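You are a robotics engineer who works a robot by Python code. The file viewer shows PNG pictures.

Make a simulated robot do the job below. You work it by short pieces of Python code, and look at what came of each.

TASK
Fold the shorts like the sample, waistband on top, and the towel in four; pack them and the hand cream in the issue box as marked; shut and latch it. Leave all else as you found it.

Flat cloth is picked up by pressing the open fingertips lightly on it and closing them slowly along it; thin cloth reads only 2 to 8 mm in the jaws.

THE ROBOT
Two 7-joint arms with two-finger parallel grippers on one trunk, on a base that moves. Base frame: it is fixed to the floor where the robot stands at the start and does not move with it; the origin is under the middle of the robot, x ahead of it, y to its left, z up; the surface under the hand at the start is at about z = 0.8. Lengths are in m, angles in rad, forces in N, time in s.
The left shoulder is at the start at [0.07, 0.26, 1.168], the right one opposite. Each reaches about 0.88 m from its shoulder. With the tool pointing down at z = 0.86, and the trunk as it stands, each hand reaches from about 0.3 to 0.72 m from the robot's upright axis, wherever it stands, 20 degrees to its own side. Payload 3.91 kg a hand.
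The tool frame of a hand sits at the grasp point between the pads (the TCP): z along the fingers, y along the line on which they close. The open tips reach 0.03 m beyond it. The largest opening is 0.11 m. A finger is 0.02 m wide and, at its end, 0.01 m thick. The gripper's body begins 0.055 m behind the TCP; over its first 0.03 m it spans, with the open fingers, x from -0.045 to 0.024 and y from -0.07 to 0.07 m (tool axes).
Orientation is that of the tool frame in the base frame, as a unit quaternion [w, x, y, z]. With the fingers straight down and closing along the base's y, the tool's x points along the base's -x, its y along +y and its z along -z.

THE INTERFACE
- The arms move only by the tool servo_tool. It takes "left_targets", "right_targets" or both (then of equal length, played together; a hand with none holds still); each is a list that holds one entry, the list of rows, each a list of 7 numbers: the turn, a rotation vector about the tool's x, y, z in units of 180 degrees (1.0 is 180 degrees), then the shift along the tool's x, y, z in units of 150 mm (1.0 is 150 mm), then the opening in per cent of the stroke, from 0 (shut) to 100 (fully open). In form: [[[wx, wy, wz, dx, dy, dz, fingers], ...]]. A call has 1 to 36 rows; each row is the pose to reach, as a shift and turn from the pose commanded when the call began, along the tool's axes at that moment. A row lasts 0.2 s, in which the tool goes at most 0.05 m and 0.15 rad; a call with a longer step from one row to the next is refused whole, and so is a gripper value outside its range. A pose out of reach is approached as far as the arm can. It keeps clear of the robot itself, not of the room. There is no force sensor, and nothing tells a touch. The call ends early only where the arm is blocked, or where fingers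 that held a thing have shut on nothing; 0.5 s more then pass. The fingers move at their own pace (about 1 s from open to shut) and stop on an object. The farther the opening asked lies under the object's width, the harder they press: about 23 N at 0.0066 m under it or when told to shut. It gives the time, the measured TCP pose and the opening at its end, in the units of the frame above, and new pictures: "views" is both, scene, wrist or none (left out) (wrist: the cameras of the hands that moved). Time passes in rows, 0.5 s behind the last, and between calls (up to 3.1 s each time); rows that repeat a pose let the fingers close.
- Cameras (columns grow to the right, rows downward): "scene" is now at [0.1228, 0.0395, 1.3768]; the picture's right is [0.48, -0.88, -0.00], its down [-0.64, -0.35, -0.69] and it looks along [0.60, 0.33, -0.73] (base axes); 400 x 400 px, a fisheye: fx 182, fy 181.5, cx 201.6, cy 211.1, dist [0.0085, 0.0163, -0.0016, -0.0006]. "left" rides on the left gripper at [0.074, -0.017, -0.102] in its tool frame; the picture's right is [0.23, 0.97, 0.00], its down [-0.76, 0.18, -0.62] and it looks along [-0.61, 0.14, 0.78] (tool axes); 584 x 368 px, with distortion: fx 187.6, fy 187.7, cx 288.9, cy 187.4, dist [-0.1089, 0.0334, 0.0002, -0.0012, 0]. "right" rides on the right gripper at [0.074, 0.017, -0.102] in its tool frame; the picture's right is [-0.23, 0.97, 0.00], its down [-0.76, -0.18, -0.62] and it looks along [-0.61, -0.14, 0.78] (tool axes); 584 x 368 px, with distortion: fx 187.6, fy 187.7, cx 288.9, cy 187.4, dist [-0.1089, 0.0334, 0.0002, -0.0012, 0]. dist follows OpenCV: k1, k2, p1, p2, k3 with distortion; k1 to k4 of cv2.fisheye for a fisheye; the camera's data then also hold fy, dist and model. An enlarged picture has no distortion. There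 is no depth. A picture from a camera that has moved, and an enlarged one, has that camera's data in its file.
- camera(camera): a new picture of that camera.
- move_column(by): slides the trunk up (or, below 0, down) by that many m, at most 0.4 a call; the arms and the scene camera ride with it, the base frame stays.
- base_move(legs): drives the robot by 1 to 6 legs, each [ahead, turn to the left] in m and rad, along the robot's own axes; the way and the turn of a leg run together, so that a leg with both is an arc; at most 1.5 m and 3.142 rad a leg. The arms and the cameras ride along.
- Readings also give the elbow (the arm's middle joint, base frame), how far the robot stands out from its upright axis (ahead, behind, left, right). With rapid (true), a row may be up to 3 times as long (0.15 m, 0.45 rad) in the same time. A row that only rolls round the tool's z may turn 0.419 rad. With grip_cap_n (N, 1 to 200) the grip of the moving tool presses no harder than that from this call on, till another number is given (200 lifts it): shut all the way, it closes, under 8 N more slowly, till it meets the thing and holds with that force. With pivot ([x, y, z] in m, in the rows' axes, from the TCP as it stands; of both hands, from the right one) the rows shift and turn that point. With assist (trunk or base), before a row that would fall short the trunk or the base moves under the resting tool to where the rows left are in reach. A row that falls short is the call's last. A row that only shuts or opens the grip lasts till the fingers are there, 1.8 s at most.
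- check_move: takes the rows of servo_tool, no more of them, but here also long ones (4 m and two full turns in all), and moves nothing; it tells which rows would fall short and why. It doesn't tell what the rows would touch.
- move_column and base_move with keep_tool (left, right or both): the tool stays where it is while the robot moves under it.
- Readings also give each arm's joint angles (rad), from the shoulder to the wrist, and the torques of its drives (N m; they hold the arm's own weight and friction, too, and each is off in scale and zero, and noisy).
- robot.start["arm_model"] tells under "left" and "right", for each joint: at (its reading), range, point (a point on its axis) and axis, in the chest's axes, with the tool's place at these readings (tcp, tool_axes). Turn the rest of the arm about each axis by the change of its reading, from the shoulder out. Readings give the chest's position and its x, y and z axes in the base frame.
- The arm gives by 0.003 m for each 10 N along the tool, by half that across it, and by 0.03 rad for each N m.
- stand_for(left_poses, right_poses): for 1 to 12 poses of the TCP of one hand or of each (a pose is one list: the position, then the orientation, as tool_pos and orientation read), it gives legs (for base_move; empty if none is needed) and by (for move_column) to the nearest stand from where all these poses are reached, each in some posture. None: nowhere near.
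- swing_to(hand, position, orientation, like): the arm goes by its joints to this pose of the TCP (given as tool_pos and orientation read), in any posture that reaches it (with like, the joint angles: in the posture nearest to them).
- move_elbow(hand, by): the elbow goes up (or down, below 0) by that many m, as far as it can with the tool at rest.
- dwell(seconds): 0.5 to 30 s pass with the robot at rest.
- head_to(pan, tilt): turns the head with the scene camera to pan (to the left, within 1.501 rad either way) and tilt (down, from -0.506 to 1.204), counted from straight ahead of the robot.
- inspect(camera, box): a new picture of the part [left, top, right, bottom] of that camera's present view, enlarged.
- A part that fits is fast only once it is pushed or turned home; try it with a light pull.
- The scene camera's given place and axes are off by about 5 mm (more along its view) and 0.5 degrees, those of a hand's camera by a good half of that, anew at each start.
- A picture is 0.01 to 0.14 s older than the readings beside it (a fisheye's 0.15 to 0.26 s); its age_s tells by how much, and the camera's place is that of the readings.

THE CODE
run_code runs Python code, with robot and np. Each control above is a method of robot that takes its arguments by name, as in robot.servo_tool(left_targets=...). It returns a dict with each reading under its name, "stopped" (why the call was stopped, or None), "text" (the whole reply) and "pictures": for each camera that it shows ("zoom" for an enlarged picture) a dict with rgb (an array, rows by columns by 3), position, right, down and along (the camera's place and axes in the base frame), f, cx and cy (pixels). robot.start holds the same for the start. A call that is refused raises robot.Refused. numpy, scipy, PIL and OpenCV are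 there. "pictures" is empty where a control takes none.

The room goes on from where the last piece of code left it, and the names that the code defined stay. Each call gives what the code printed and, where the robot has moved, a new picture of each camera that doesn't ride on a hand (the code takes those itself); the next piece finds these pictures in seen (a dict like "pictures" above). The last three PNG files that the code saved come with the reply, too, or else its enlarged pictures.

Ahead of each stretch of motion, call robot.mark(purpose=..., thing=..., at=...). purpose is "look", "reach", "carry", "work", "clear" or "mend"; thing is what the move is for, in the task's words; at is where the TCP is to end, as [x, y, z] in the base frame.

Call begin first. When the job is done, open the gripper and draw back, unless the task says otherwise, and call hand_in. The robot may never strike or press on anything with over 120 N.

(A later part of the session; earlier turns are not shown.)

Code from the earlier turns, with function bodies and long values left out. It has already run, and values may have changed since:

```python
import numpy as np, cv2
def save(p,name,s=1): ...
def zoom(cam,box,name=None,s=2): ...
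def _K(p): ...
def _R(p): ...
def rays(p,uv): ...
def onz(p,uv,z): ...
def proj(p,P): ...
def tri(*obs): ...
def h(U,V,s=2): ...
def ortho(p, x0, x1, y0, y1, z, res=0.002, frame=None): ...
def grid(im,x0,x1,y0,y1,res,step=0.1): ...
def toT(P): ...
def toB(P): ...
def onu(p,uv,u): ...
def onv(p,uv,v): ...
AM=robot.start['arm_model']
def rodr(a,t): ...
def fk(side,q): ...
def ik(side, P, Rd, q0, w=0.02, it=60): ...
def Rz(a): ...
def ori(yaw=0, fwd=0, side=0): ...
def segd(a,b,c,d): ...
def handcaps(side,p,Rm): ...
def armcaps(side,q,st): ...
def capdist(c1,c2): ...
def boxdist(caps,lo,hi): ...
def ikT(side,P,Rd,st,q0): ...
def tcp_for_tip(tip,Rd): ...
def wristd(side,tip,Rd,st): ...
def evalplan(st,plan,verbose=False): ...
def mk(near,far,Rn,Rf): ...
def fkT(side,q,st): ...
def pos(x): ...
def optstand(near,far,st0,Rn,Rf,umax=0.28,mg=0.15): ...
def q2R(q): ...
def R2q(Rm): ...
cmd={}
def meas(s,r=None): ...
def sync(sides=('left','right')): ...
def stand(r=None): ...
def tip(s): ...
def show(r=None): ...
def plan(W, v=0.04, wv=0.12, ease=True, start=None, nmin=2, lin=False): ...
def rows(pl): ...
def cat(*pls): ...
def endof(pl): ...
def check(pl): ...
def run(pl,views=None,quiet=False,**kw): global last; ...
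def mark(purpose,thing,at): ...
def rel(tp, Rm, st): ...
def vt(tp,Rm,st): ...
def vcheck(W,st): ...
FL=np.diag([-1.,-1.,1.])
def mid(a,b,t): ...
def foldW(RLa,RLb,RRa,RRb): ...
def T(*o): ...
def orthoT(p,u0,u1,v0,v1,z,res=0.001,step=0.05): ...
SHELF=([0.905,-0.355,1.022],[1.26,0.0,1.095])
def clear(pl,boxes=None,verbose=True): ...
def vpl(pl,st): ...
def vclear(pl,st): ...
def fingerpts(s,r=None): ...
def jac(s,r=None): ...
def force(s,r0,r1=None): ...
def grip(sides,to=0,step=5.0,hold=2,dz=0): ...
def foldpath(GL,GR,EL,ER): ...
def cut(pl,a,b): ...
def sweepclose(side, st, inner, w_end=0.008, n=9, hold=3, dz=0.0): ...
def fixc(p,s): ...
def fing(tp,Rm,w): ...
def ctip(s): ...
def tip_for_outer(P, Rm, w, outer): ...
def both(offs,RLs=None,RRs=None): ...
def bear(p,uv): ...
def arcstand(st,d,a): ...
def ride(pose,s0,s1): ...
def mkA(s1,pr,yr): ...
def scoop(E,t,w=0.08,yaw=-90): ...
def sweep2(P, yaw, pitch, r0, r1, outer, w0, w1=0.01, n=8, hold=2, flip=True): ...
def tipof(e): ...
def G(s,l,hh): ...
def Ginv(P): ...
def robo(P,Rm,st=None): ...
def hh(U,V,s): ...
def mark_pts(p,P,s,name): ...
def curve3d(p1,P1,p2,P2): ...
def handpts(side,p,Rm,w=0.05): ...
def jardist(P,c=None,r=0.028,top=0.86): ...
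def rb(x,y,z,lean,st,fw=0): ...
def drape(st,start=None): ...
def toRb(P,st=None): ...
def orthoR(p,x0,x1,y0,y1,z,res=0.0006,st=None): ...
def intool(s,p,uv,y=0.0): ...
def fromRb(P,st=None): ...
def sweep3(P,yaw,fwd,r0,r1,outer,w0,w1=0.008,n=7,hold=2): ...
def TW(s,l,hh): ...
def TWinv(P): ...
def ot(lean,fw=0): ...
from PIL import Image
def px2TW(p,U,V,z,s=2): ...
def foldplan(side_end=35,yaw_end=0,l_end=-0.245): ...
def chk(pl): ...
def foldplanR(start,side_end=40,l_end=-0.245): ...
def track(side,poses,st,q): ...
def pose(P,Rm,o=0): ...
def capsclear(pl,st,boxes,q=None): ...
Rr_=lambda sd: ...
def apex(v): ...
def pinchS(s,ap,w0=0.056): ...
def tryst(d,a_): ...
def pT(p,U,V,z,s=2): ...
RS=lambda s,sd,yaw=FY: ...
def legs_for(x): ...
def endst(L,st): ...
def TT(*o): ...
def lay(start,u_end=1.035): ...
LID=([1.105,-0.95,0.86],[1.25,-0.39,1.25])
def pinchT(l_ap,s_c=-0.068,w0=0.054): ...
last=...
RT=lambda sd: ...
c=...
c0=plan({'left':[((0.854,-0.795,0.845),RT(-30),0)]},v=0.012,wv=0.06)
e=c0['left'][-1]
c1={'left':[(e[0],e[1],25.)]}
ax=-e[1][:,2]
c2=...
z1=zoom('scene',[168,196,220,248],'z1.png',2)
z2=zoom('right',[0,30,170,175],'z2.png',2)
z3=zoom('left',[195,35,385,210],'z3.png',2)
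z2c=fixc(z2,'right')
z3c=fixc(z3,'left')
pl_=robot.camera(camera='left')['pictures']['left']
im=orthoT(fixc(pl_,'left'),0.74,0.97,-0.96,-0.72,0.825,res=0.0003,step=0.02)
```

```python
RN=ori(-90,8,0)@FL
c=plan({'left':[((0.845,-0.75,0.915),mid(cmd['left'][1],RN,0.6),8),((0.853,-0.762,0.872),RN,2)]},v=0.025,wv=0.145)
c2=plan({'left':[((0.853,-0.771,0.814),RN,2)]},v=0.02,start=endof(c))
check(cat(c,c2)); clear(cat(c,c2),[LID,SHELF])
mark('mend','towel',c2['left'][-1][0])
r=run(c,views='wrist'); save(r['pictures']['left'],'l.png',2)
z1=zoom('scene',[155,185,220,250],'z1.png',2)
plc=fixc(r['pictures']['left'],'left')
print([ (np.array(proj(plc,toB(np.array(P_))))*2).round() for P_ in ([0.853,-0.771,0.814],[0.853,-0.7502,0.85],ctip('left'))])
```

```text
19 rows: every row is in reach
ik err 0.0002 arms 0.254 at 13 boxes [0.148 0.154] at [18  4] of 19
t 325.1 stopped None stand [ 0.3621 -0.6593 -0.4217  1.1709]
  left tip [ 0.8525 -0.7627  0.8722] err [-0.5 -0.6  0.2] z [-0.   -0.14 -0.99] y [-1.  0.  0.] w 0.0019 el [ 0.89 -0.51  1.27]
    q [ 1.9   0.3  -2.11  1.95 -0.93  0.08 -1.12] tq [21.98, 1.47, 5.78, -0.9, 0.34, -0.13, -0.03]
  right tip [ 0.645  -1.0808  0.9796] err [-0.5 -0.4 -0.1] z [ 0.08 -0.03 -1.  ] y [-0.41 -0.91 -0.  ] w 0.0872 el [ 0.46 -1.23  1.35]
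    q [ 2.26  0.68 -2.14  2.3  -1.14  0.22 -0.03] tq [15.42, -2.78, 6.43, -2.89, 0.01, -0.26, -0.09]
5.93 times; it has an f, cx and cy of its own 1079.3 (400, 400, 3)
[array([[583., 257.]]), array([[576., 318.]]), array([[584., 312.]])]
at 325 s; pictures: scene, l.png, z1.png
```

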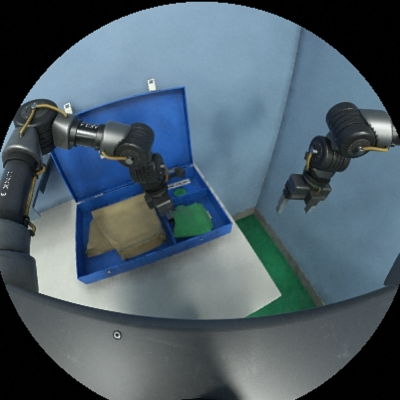

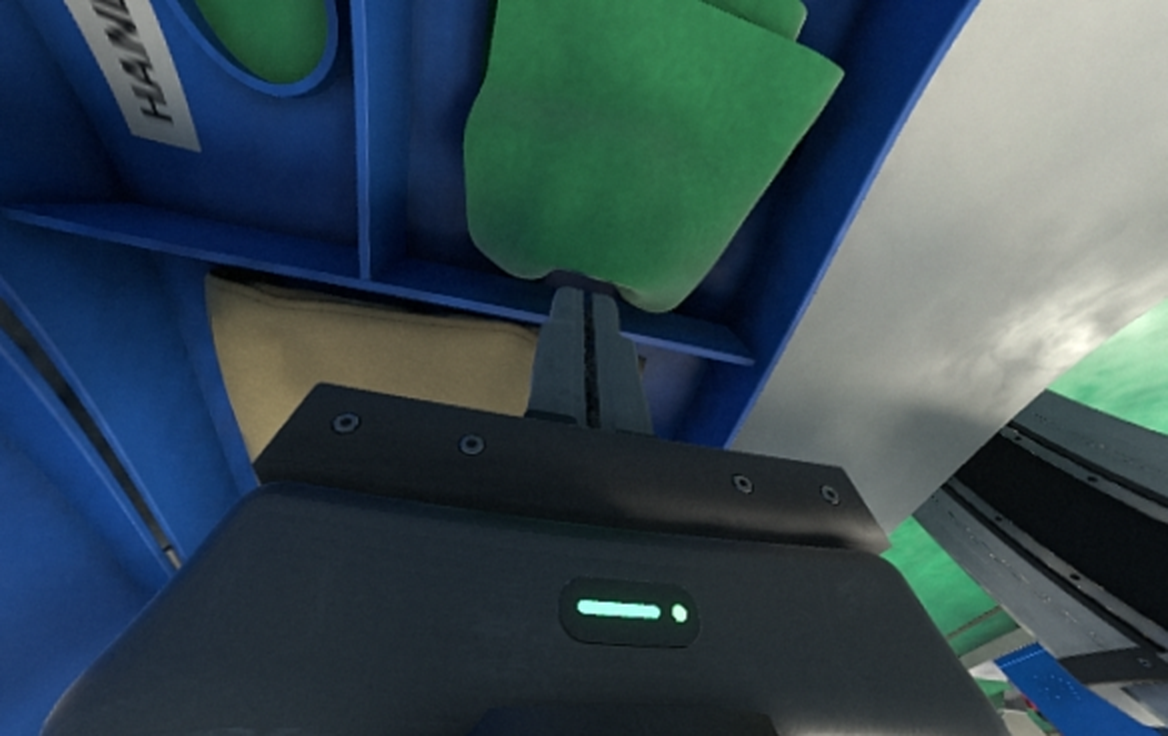

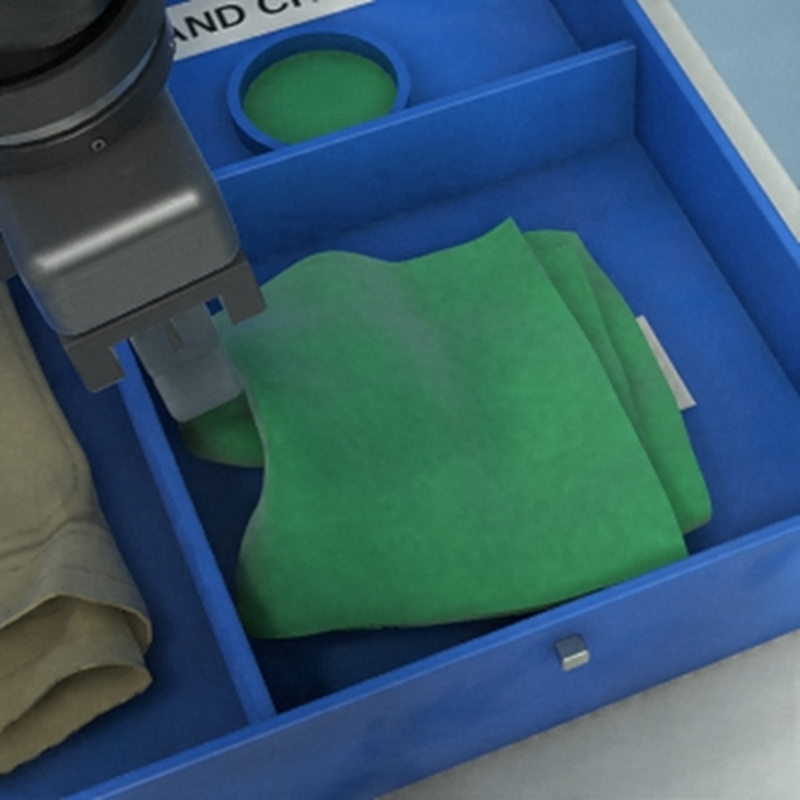

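```python
print(pT(plc,480,301,0.85),pT(plc,480,311,0.85))
c2=plan({'left':[((0.853,-0.766,0.85),RN,2),((0.853,-0.772,0.814),RN,2)]},v=0.018)
e=c2['left'][-1]
c3=plan({'left':[((0.8505,-0.776,0.814),RN,46)]},start=endof(c2),nmin=5,ease=False)
r0=last
r=run(cat(c2,c3),views='wrist'); print(force('left',r0)); save(r['pictures']['left'],'l.png',2)
z1=zoom('scene',[155,185,220,250],'z1.png',2)
z2=zoom('right',[0,30,170,175],'z2.png',2)
```

```text
[ 0.898  -0.7496  0.85  ] [ 0.8975 -0.7448  0.85  ]
t 327.6 stopped None stand [ 0.3616 -0.6583 -0.4215  1.1727]
  left tip [ 0.8511 -0.7741  0.8165] err [0.4 1.8 2.5] z [ 0.01 -0.14 -0.99] y [-1.   -0.   -0.01] w 0.0486 el [ 0.9  -0.54  1.23]
    q [ 1.78  0.24 -2.16  1.86 -0.88 -0.01 -1.14] tq [19.51, -1.11, 6.16, -0.77, 1.44, -0.15, 0.1]
  right tip [ 0.6447 -1.08    0.9801] err [-0.8  0.4  0.4] z [ 0.08 -0.03 -1.  ] y [-0.41 -0.91 -0.  ] w 0.0872 el [ 0.46 -1.23  1.36]
    q [ 2.25  0.68 -2.14  2.3  -1.14  0.22 -0.03] tq [15.88, -3.07, 6.6, -2.55, -0.04, -0.23, -0.03]
[1.8 5.6 6.8]
5.93 times; it has an f, cx and cy of its own 1079.3 (400, 400, 3)
2.34 times; it has an f, cx and cy of its own 439.4 (372, 584, 3)
at 328 s; pictures: scene, l.png, z1.png, z2.png
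```

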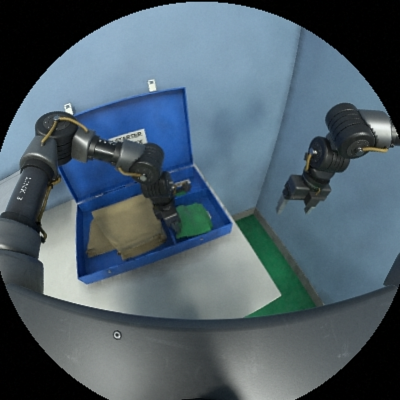

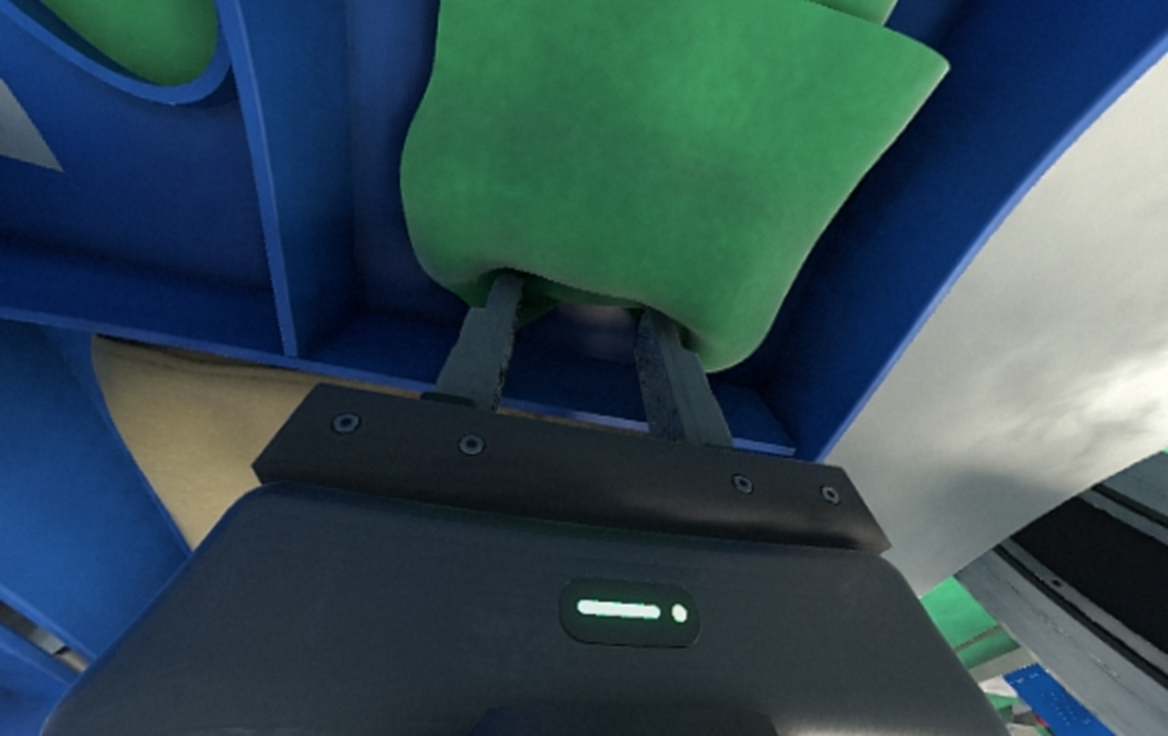

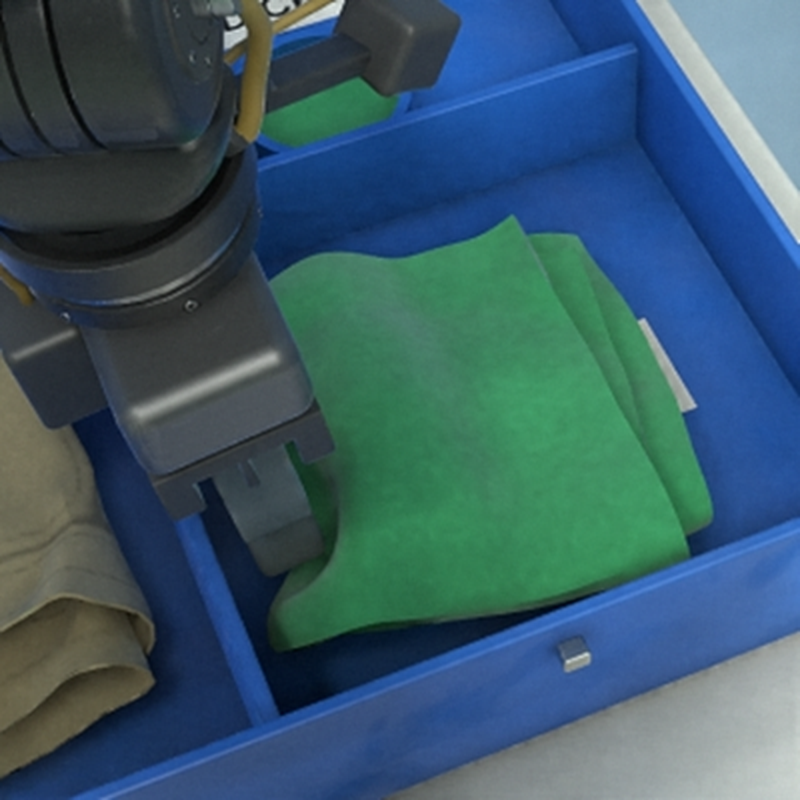

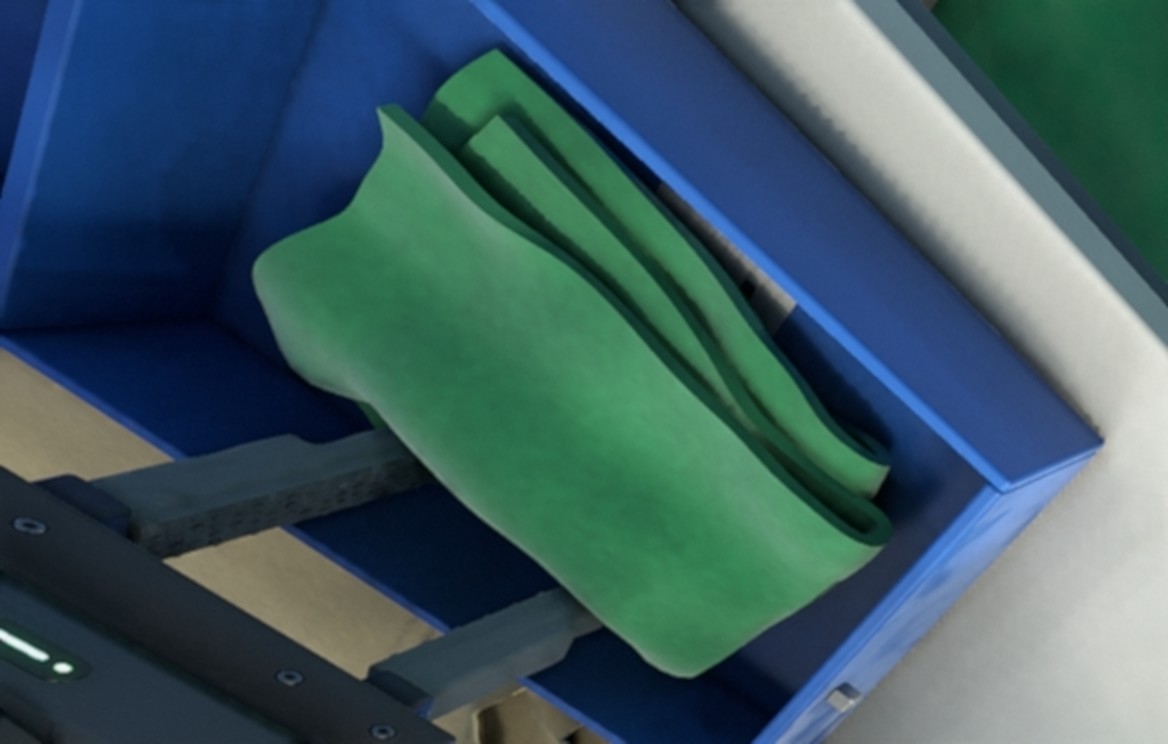

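```python
c3=plan({'left':[((0.8485,-0.775,0.8148),RN,72)]},nmin=4,ease=False)
c4=plan({'left':[((0.8485,-0.768,0.85),RN,72),((0.84,-0.755,0.905),RN,72)]},v=0.025,start=endof(c3))
r=run(cat(c3,c4),views='wrist'); save(r['pictures']['left'],'l.png',2)
z1=zoom('scene',[155,185,220,250],'z1.png',2)
z2=zoom('right',[0,30,170,175],'z2.png',2)
```

```text
t 330.9 stopped None stand [ 0.3624 -0.6589 -0.4217  1.1724]
  left tip [ 0.84   -0.7553  0.9055] err [-0.2 -0.2  0.5] z [ 0.   -0.14 -0.99] y [-1. -0. -0.] w 0.0791 el [ 0.88 -0.51  1.3 ]
    q [ 1.98  0.32 -2.09  2.02 -0.94  0.12 -1.05] tq [21.99, 0.44, 5.8, -2.01, 0.17, 0.0, 0.1]
  right tip [ 0.6453 -1.0805  0.9798] err [-0.3 -0.1  0.1] z [ 0.08 -0.03 -1.  ] y [-0.41 -0.91 -0.  ] w 0.0872 el [ 0.46 -1.23  1.36]
    q [ 2.25  0.68 -2.14  2.3  -1.14  0.22 -0.03] tq [15.8, -3.05, 6.09, -2.55, -0.05, -0.28, -0.01]
5.93 times; it has an f, cx and cy of its own 1079.3 (400, 400, 3)
2.34 times; it has an f, cx and cy of its own 439.4 (372, 584, 3)
at 331 s; pictures: scene, l.png, z1.png, z2.png
```

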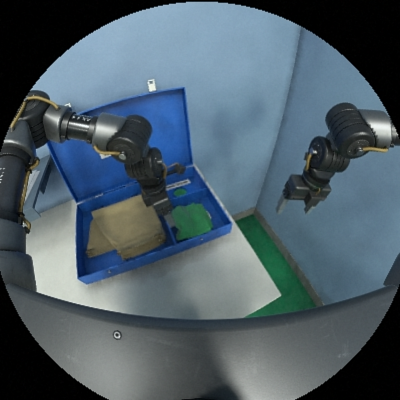

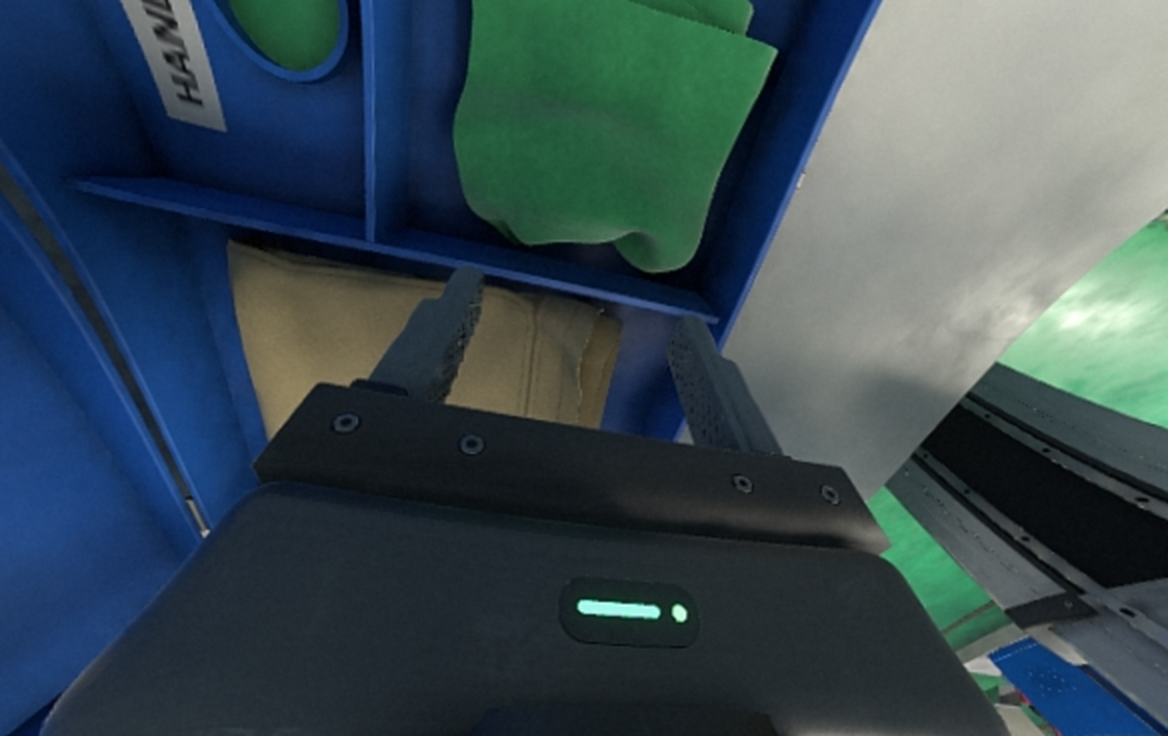

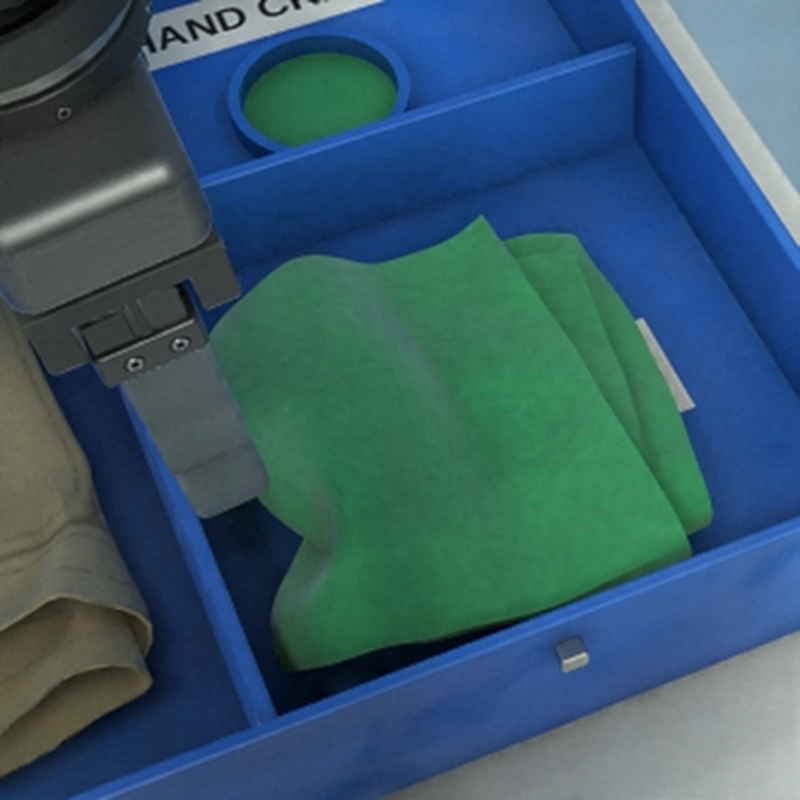

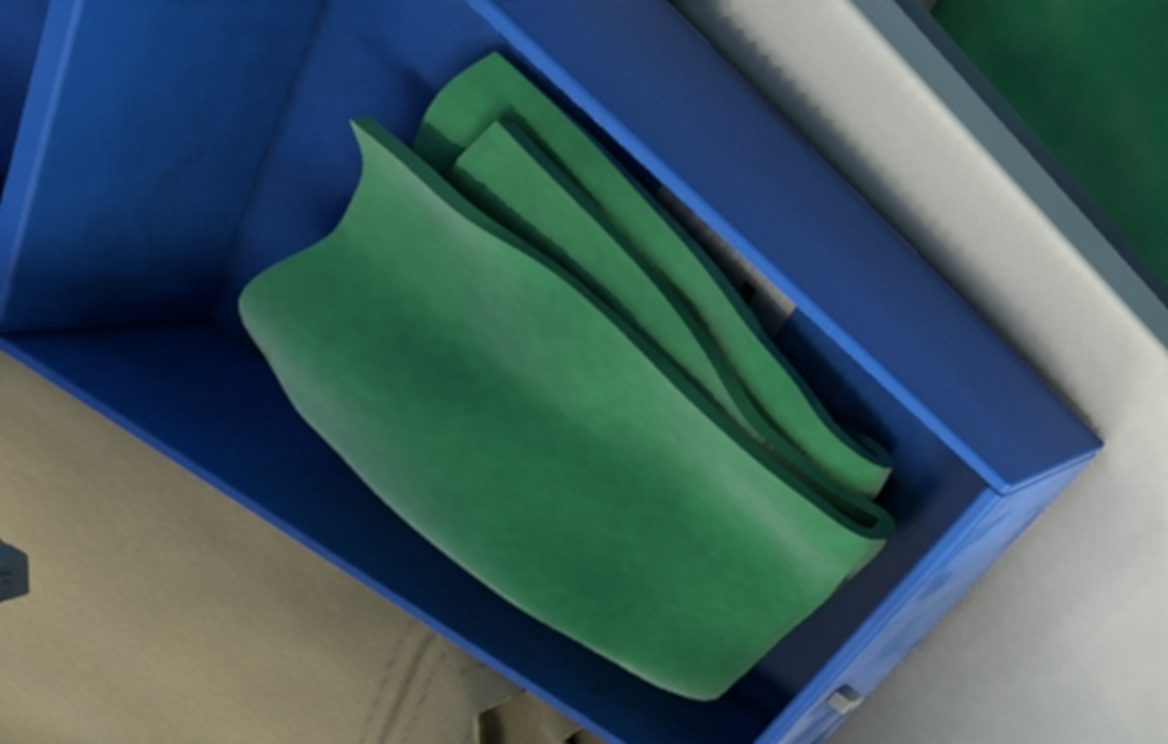

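```python
za=zoom('scene',[134,68,170,104],'z1.png',2)
zb=zoom('scene',[50,92,86,128],'z2.png',2)
zc=zoom('scene',[188,228,212,252],'z3.png',2)
```

```text
5.85 times; it has an f, cx and cy of its own 1063.9 (400, 400, 3)
4.17 times; it has an f, cx and cy of its own 758.4 (400, 400, 3)
8.20 times; it has an f, cx and cy of its own 1492.2 (400, 400, 3)
at 331 s; pictures: z1.png, z2.png, z3.png
```

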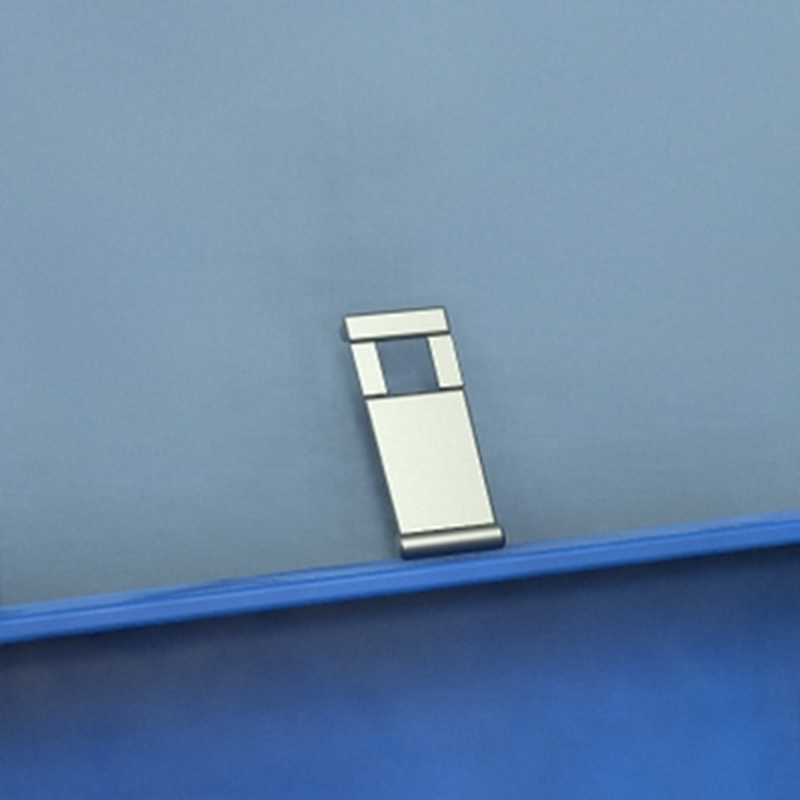

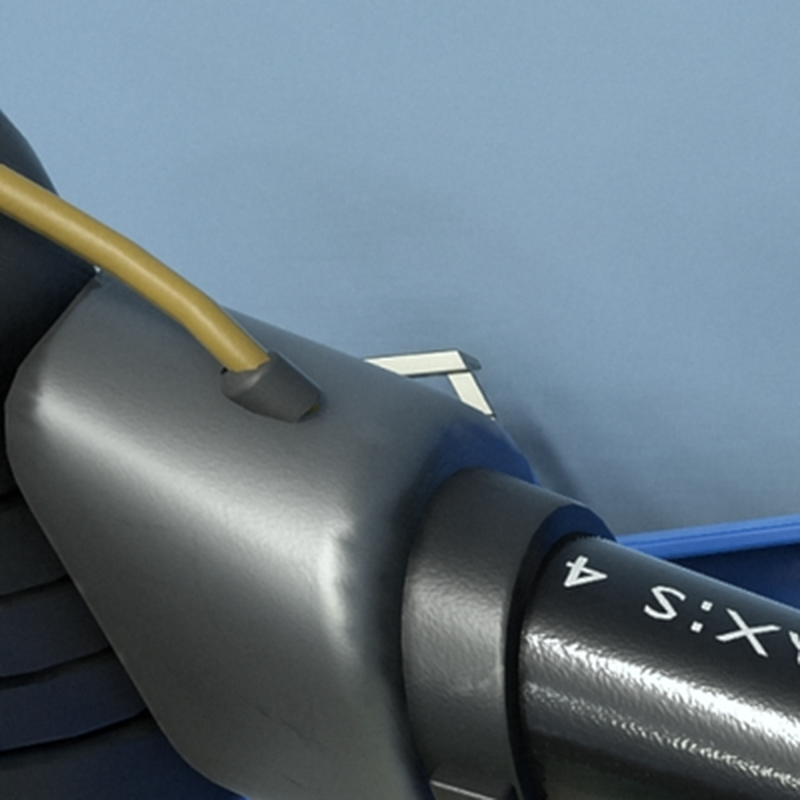

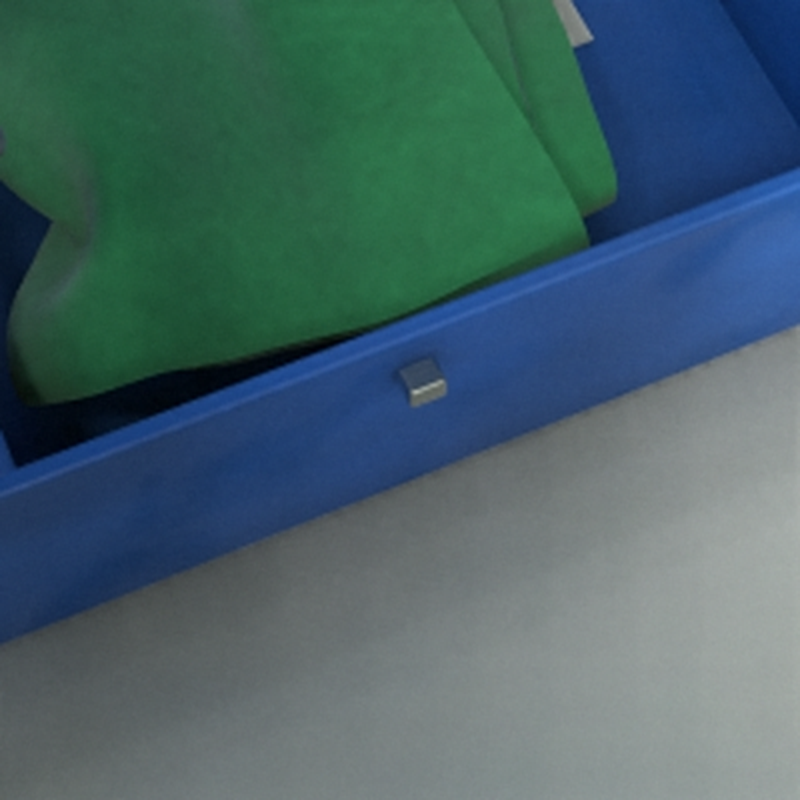

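```python
JAR=np.array([0.556,-0.305]); sN=stand(); sJ=sN.copy(); sJ[2]=0.92
RJ=ori(np.degrees(0.92)+8,15,0)@FL
hvJ=pose((JAR[0],JAR[1],0.925),RJ,82); preJ=ride(hvJ,sJ,sN)
PL_,RL_=robo((0.385,0.34,0.94),ori(-50,3,0)@FL)
p0=plan({'left':[(PL_,RL_,60)],'right':[(tipof(preJ),preJ[1],82)]},v=0.04)
print(PL_,tipof(preJ)); check(p0); clear(p0,[SHELF,LID])
q0={s:np.array(last[s+'_joint angles']) for s in AM}
_,qq=capsclear(p0,sN,[SHELF])
for s in AM: print(s,[round(boxdist(armcaps(s,qq[s],sN+[0,0,(sJ[2]-sN[2])*t,0]),*SHELF),3) for t in np.linspace(0,1,14)],min(round(boxdist(armcaps(s,qq[s],sN+[0,0,(sJ[2]-sN[2])*t,0]),*LID),3) for t in np.linspace(0,1,14)),armcaps(s,qq[s],sN)[0][1].round(2))
g=plan({'left':[(None,None,None)],'right':[((JAR[0],JAR[1],0.828),RJ,82)]},start={'left':ride(p0['left'][-1],sN,sJ),'right':hvJ})
print(chk(cat(p0,vpl(g,sJ))))
```

```text
[ 0.8529 -0.5062  0.94  ] [ 0.751 -0.767  0.925]
11 rows: every row is in reach
ik err 0.0002 arms 0.151 at 10 boxes [0.087 0.166] at [10  0] of 11
left [np.float64(0.087), np.float64(0.041), np.float64(0.027), np.float64(0.056), np.float64(0.071), np.float64(0.104), np.float64(0.141), np.float64(0.182), np.float64(0.227), np.float64(0.275), np.float64(0.325), np.float64(0.377), np.float64(0.431), np.float64(0.486)] 0.176 [ 0.83 -0.27  1.31]
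right [np.float64(0.363), np.float64(0.328), np.float64(0.296), np.float64(0.267), np.float64(0.243), np.float64(0.213), np.float64(0.182), np.float64(0.16), np.float64(0.153), np.float64(0.162), np.float64(0.184), np.float64(0.215), np.float64(0.25), np.float64(0.262)] 0.274 [ 0.66 -0.94  1.34]
every row is in reach
at 331 s; pictures: scene
```

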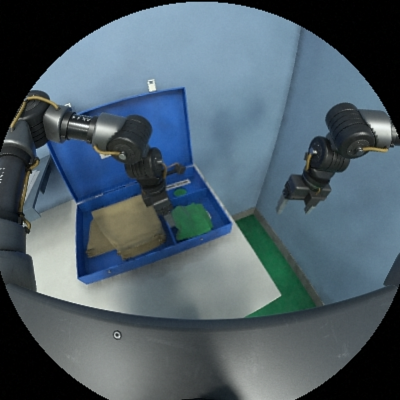

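```python
PL_,RL_=robo((0.385,0.305,0.94),ori(-85,3,0)@FL)
p0=plan({'left':[(PL_,RL_,60)],'right':[(tipof(preJ),preJ[1],82)]},v=0.04)
rr=check(p0); clear(p0,[SHELF,LID])
_,qq=capsclear(p0,sN,[SHELF])
cl_=min(boxdist(armcaps('left',qq['left'],sN+[0,0,(sJ[2]-sN[2])*t,0]),*SHELF) for t in np.linspace(0,1,40)); print(cl_)
if 'every row' in rr['text'] and cl_>0.04:
    mark('reach','hand cream',(JAR[0],JAR[1],0.858))
    r=run(p0,views='wrist'); save(r['pictures']['right'],'r.png',2)
    prc=fixc(r['pictures']['right'],'right')
    im=orthoT(prc,0.74,0.97,-0.96,-0.72,0.825,res=0.0003,step=0.02); (im if hasattr(im,'save') else Image.fromarray(im)).save('o1.png')
```

```text
11 rows: every row is in reach
ik err 0.0002 arms 0.091 at 10 boxes [0.116 0.167] at [10  0] of 11
0.04746122933066215
t 333.6 stopped None stand [ 0.3624 -0.6591 -0.4218  1.1718]
  left tip [ 0.838  -0.5385  0.9406] err [-0.6 -0.2  0.6] z [-0.02 -0.05 -1.  ] y [-0.95  0.32 -0.  ] w 0.0672 el [ 0.85 -0.3   1.32]
    q [ 2.22  0.84 -2.22  2.4  -1.12  0.18 -1.59] tq [14.93, -4.56, 5.43, -1.77, 0.12, 0.04, 0.1]
  right tip [ 0.7508 -0.7672  0.9246] err [-0.1 -0.  -0.4] z [ 0.24 -0.08 -0.97] y [-0.28 -0.96  0.  ] w 0.0902 el [ 0.66 -0.94  1.34]
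    q [ 2.08 -0.25 -1.92  2.   -1.08  0.04  0.52] tq [15.73, 6.24, 6.38, -2.44, -0.25, -0.5, -0.06]
at 334 s; pictures: scene, r.png, o1.png
```

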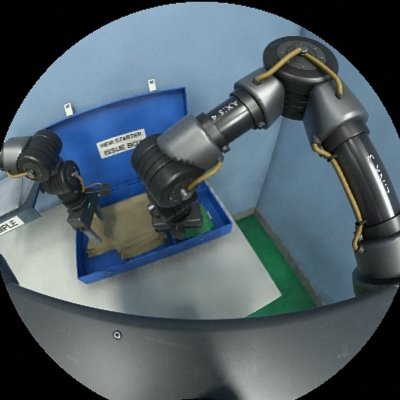

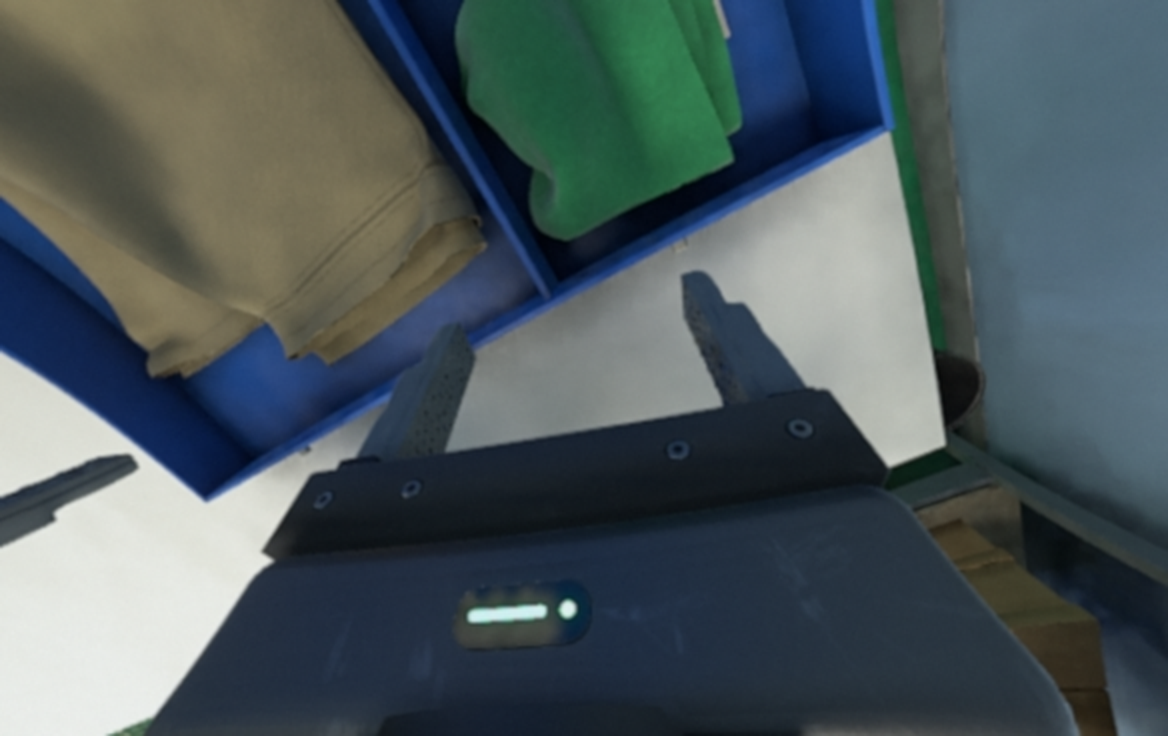

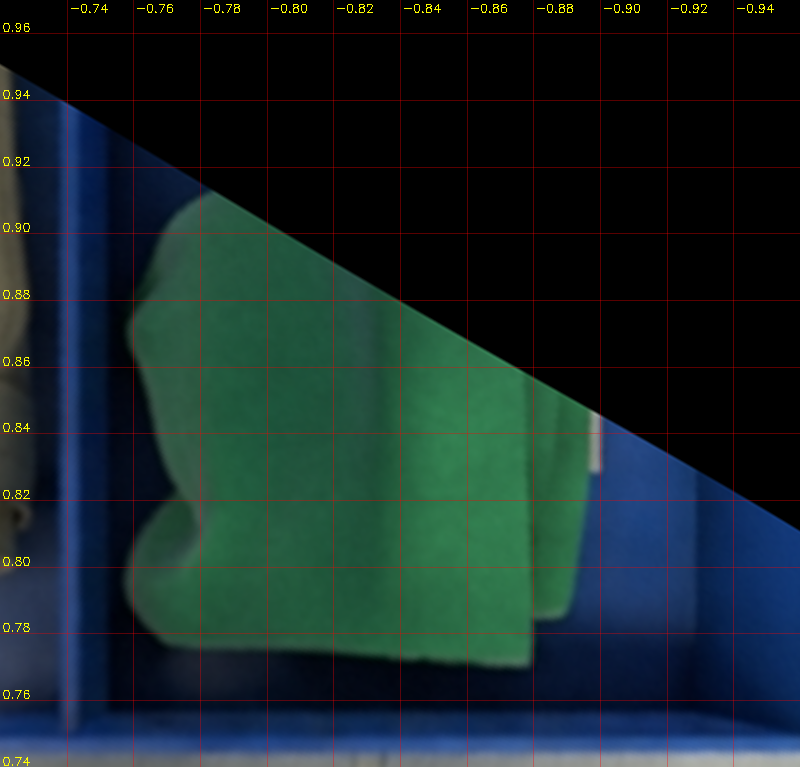

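```python
last=robot.base_move(legs=[[0,float(0.92-stand()[2])]]); sync(); show()
pr_=robot.camera(camera='right')['pictures']['right']; pl_=robot.camera(camera='left')['pictures']['left']
save(pr_,'r.png',2); save(pl_,'l.png',2)
ps=last['pictures']['scene']; print(np.array(proj(ps,toB(np.array([0.556,-0.305,0.85])))))
zj=zoom('scene',[140,215,220,295],'z1.png',2)
```

```text
t 340.0 stopped stopped in leg 1: the robot was blocked (the scanner: something stands in the base's way); the commanded pose is now the measured one stand [ 0.3622 -0.6586  0.249   1.1718]
  left tip [ 0.6595 -0.269   0.94  ] err [0. 0. 0.] z [ 0.02 -0.05 -1.  ] y [-0.94 -0.34 -0.  ] w 0.0672 el [ 0.52 -0.08  1.32]
    q [ 2.21  0.84 -2.22  2.4  -1.12  0.18 -1.58] tq [15.27, -4.15, 4.99, -1.57, 0.06, -0.03, 0.02]
  right tip [ 0.7339 -0.5021  0.925 ] err [0. 0. 0.] z [ 0.24  0.09 -0.97] y [ 0.38 -0.93  0.  ] w 0.0902 el [ 0.77 -0.7   1.34]
    q [ 2.08 -0.25 -1.92  2.   -1.08  0.04  0.52] tq [16.0, 5.85, 6.08, -2.64, -0.3, -0.38, -0.03]
[[108.3659 276.9516]]
4.43 times; it has an f, cx and cy of its own 806.6 (400, 400, 3)
at 340 s; pictures: scene, r.png, l.png, z1.png
```

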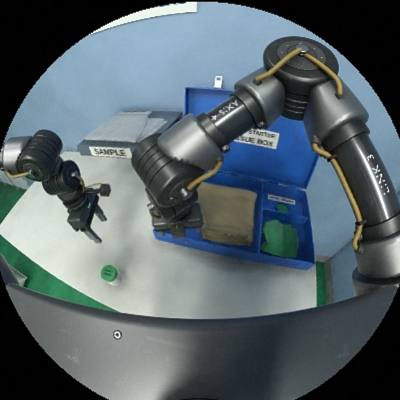

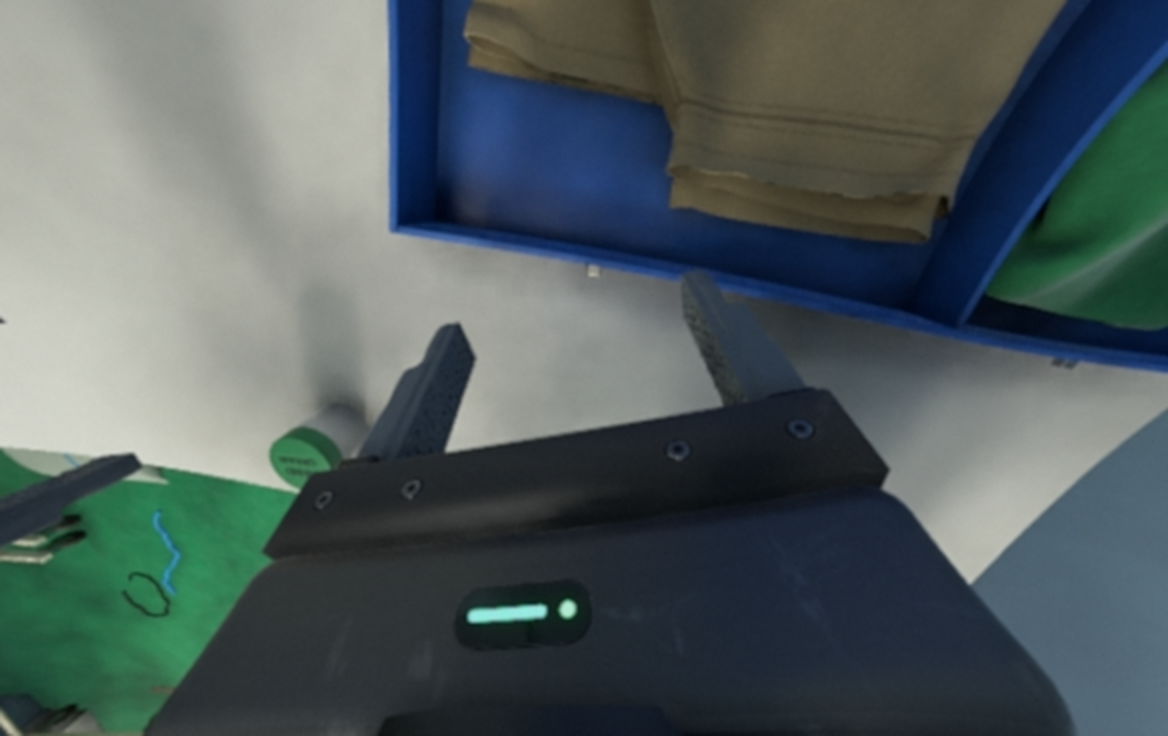

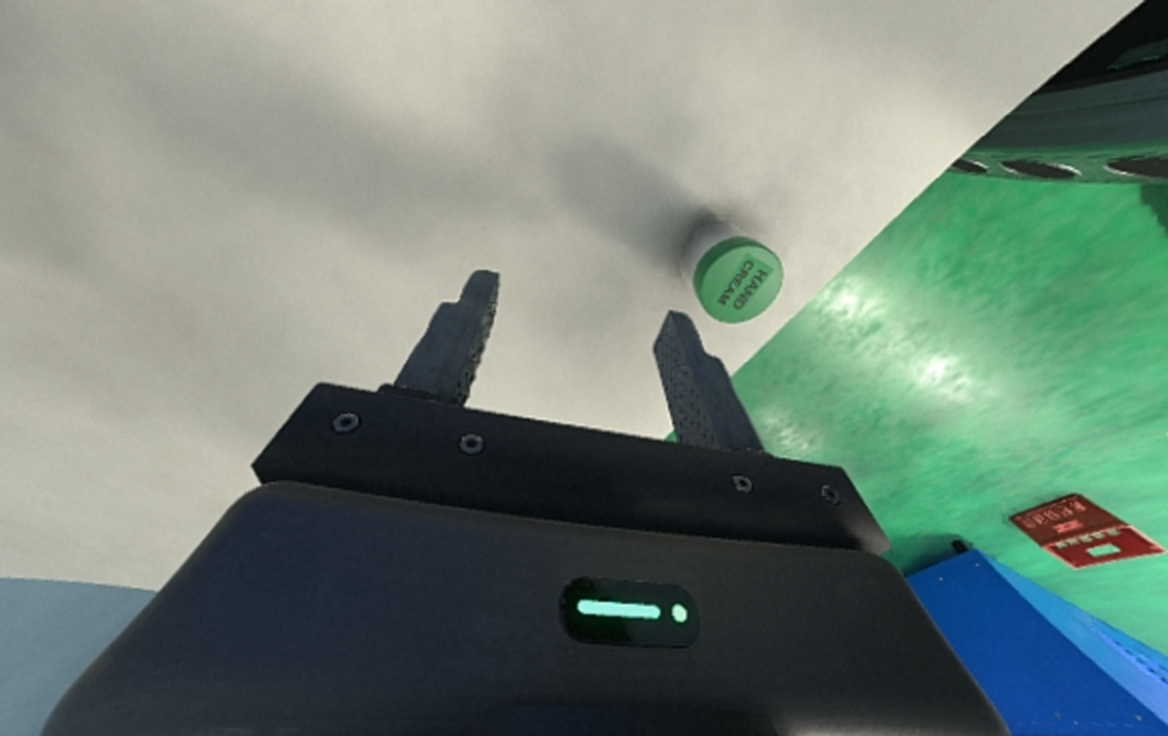

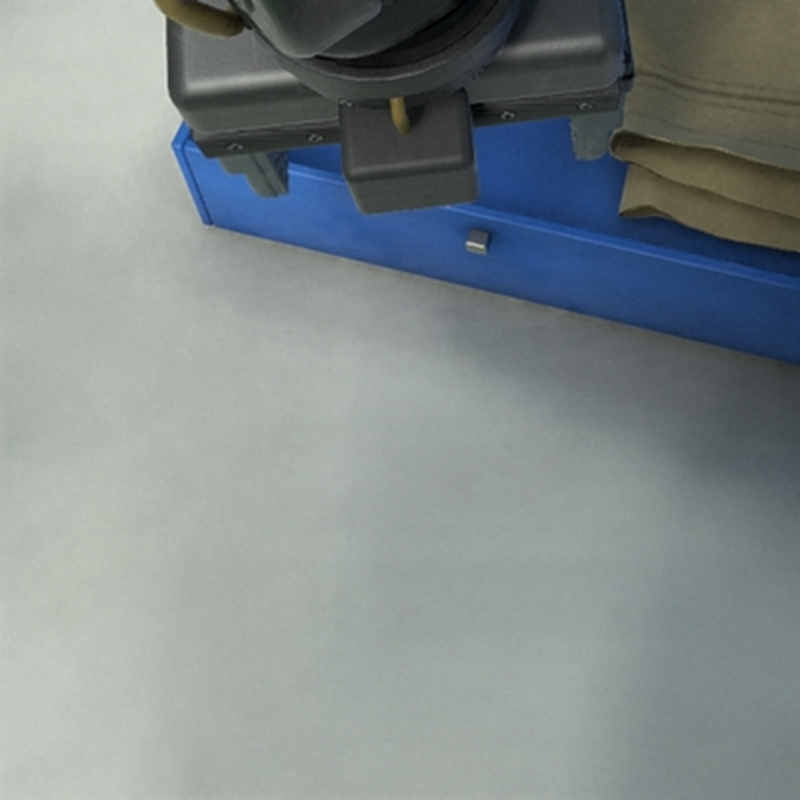

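```python
zj=zoom('left',[325,100,405,170],'z1.png',2); zjc=fixc(zj,'left')
zk=zoom('scene',[95,258,125,292],'z2.png',2)
def lidfit(p,z_=0.8725):
    rgb=p['rgb'].astype(int); m=((rgb[...,1]-rgb[...,0]>25)&(rgb[...,1]-rgb[...,2]>10)).astype(np.uint8)
    import cv2
    n,lab,st_,cen=cv2.connectedComponentsWithStats(m); H,W_=m.shape
    k=min(range(1,n),key=lambda i:np.hypot(*(cen[i]-[W_/2,H/2]))+ (1e4 if st_[i,4]<2000 else 0))
    cs,_=cv2.findContours((lab==k).astype(np.uint8),cv2.RETR_EXTERNAL,cv2.CHAIN_APPROX_NONE); C=max(cs,key=len)[:,0].astype(float)
    return np.array([toT(x) for x in onz(p,C,z_)])
import matplotlib
```

```text
4.92 times; it has an f, cx and cy of its own 923.5 (372, 584, 3)
8.20 times; it has an f, cx and cy of its own 1492.2 (400, 400, 3)
Traceback (most recent call last):
  File "code150", line 10, in <module>
    import matplotlib
ModuleNotFoundError: No module named 'matplotlib'
at 340 s; pictures: z1.png, z2.png
```

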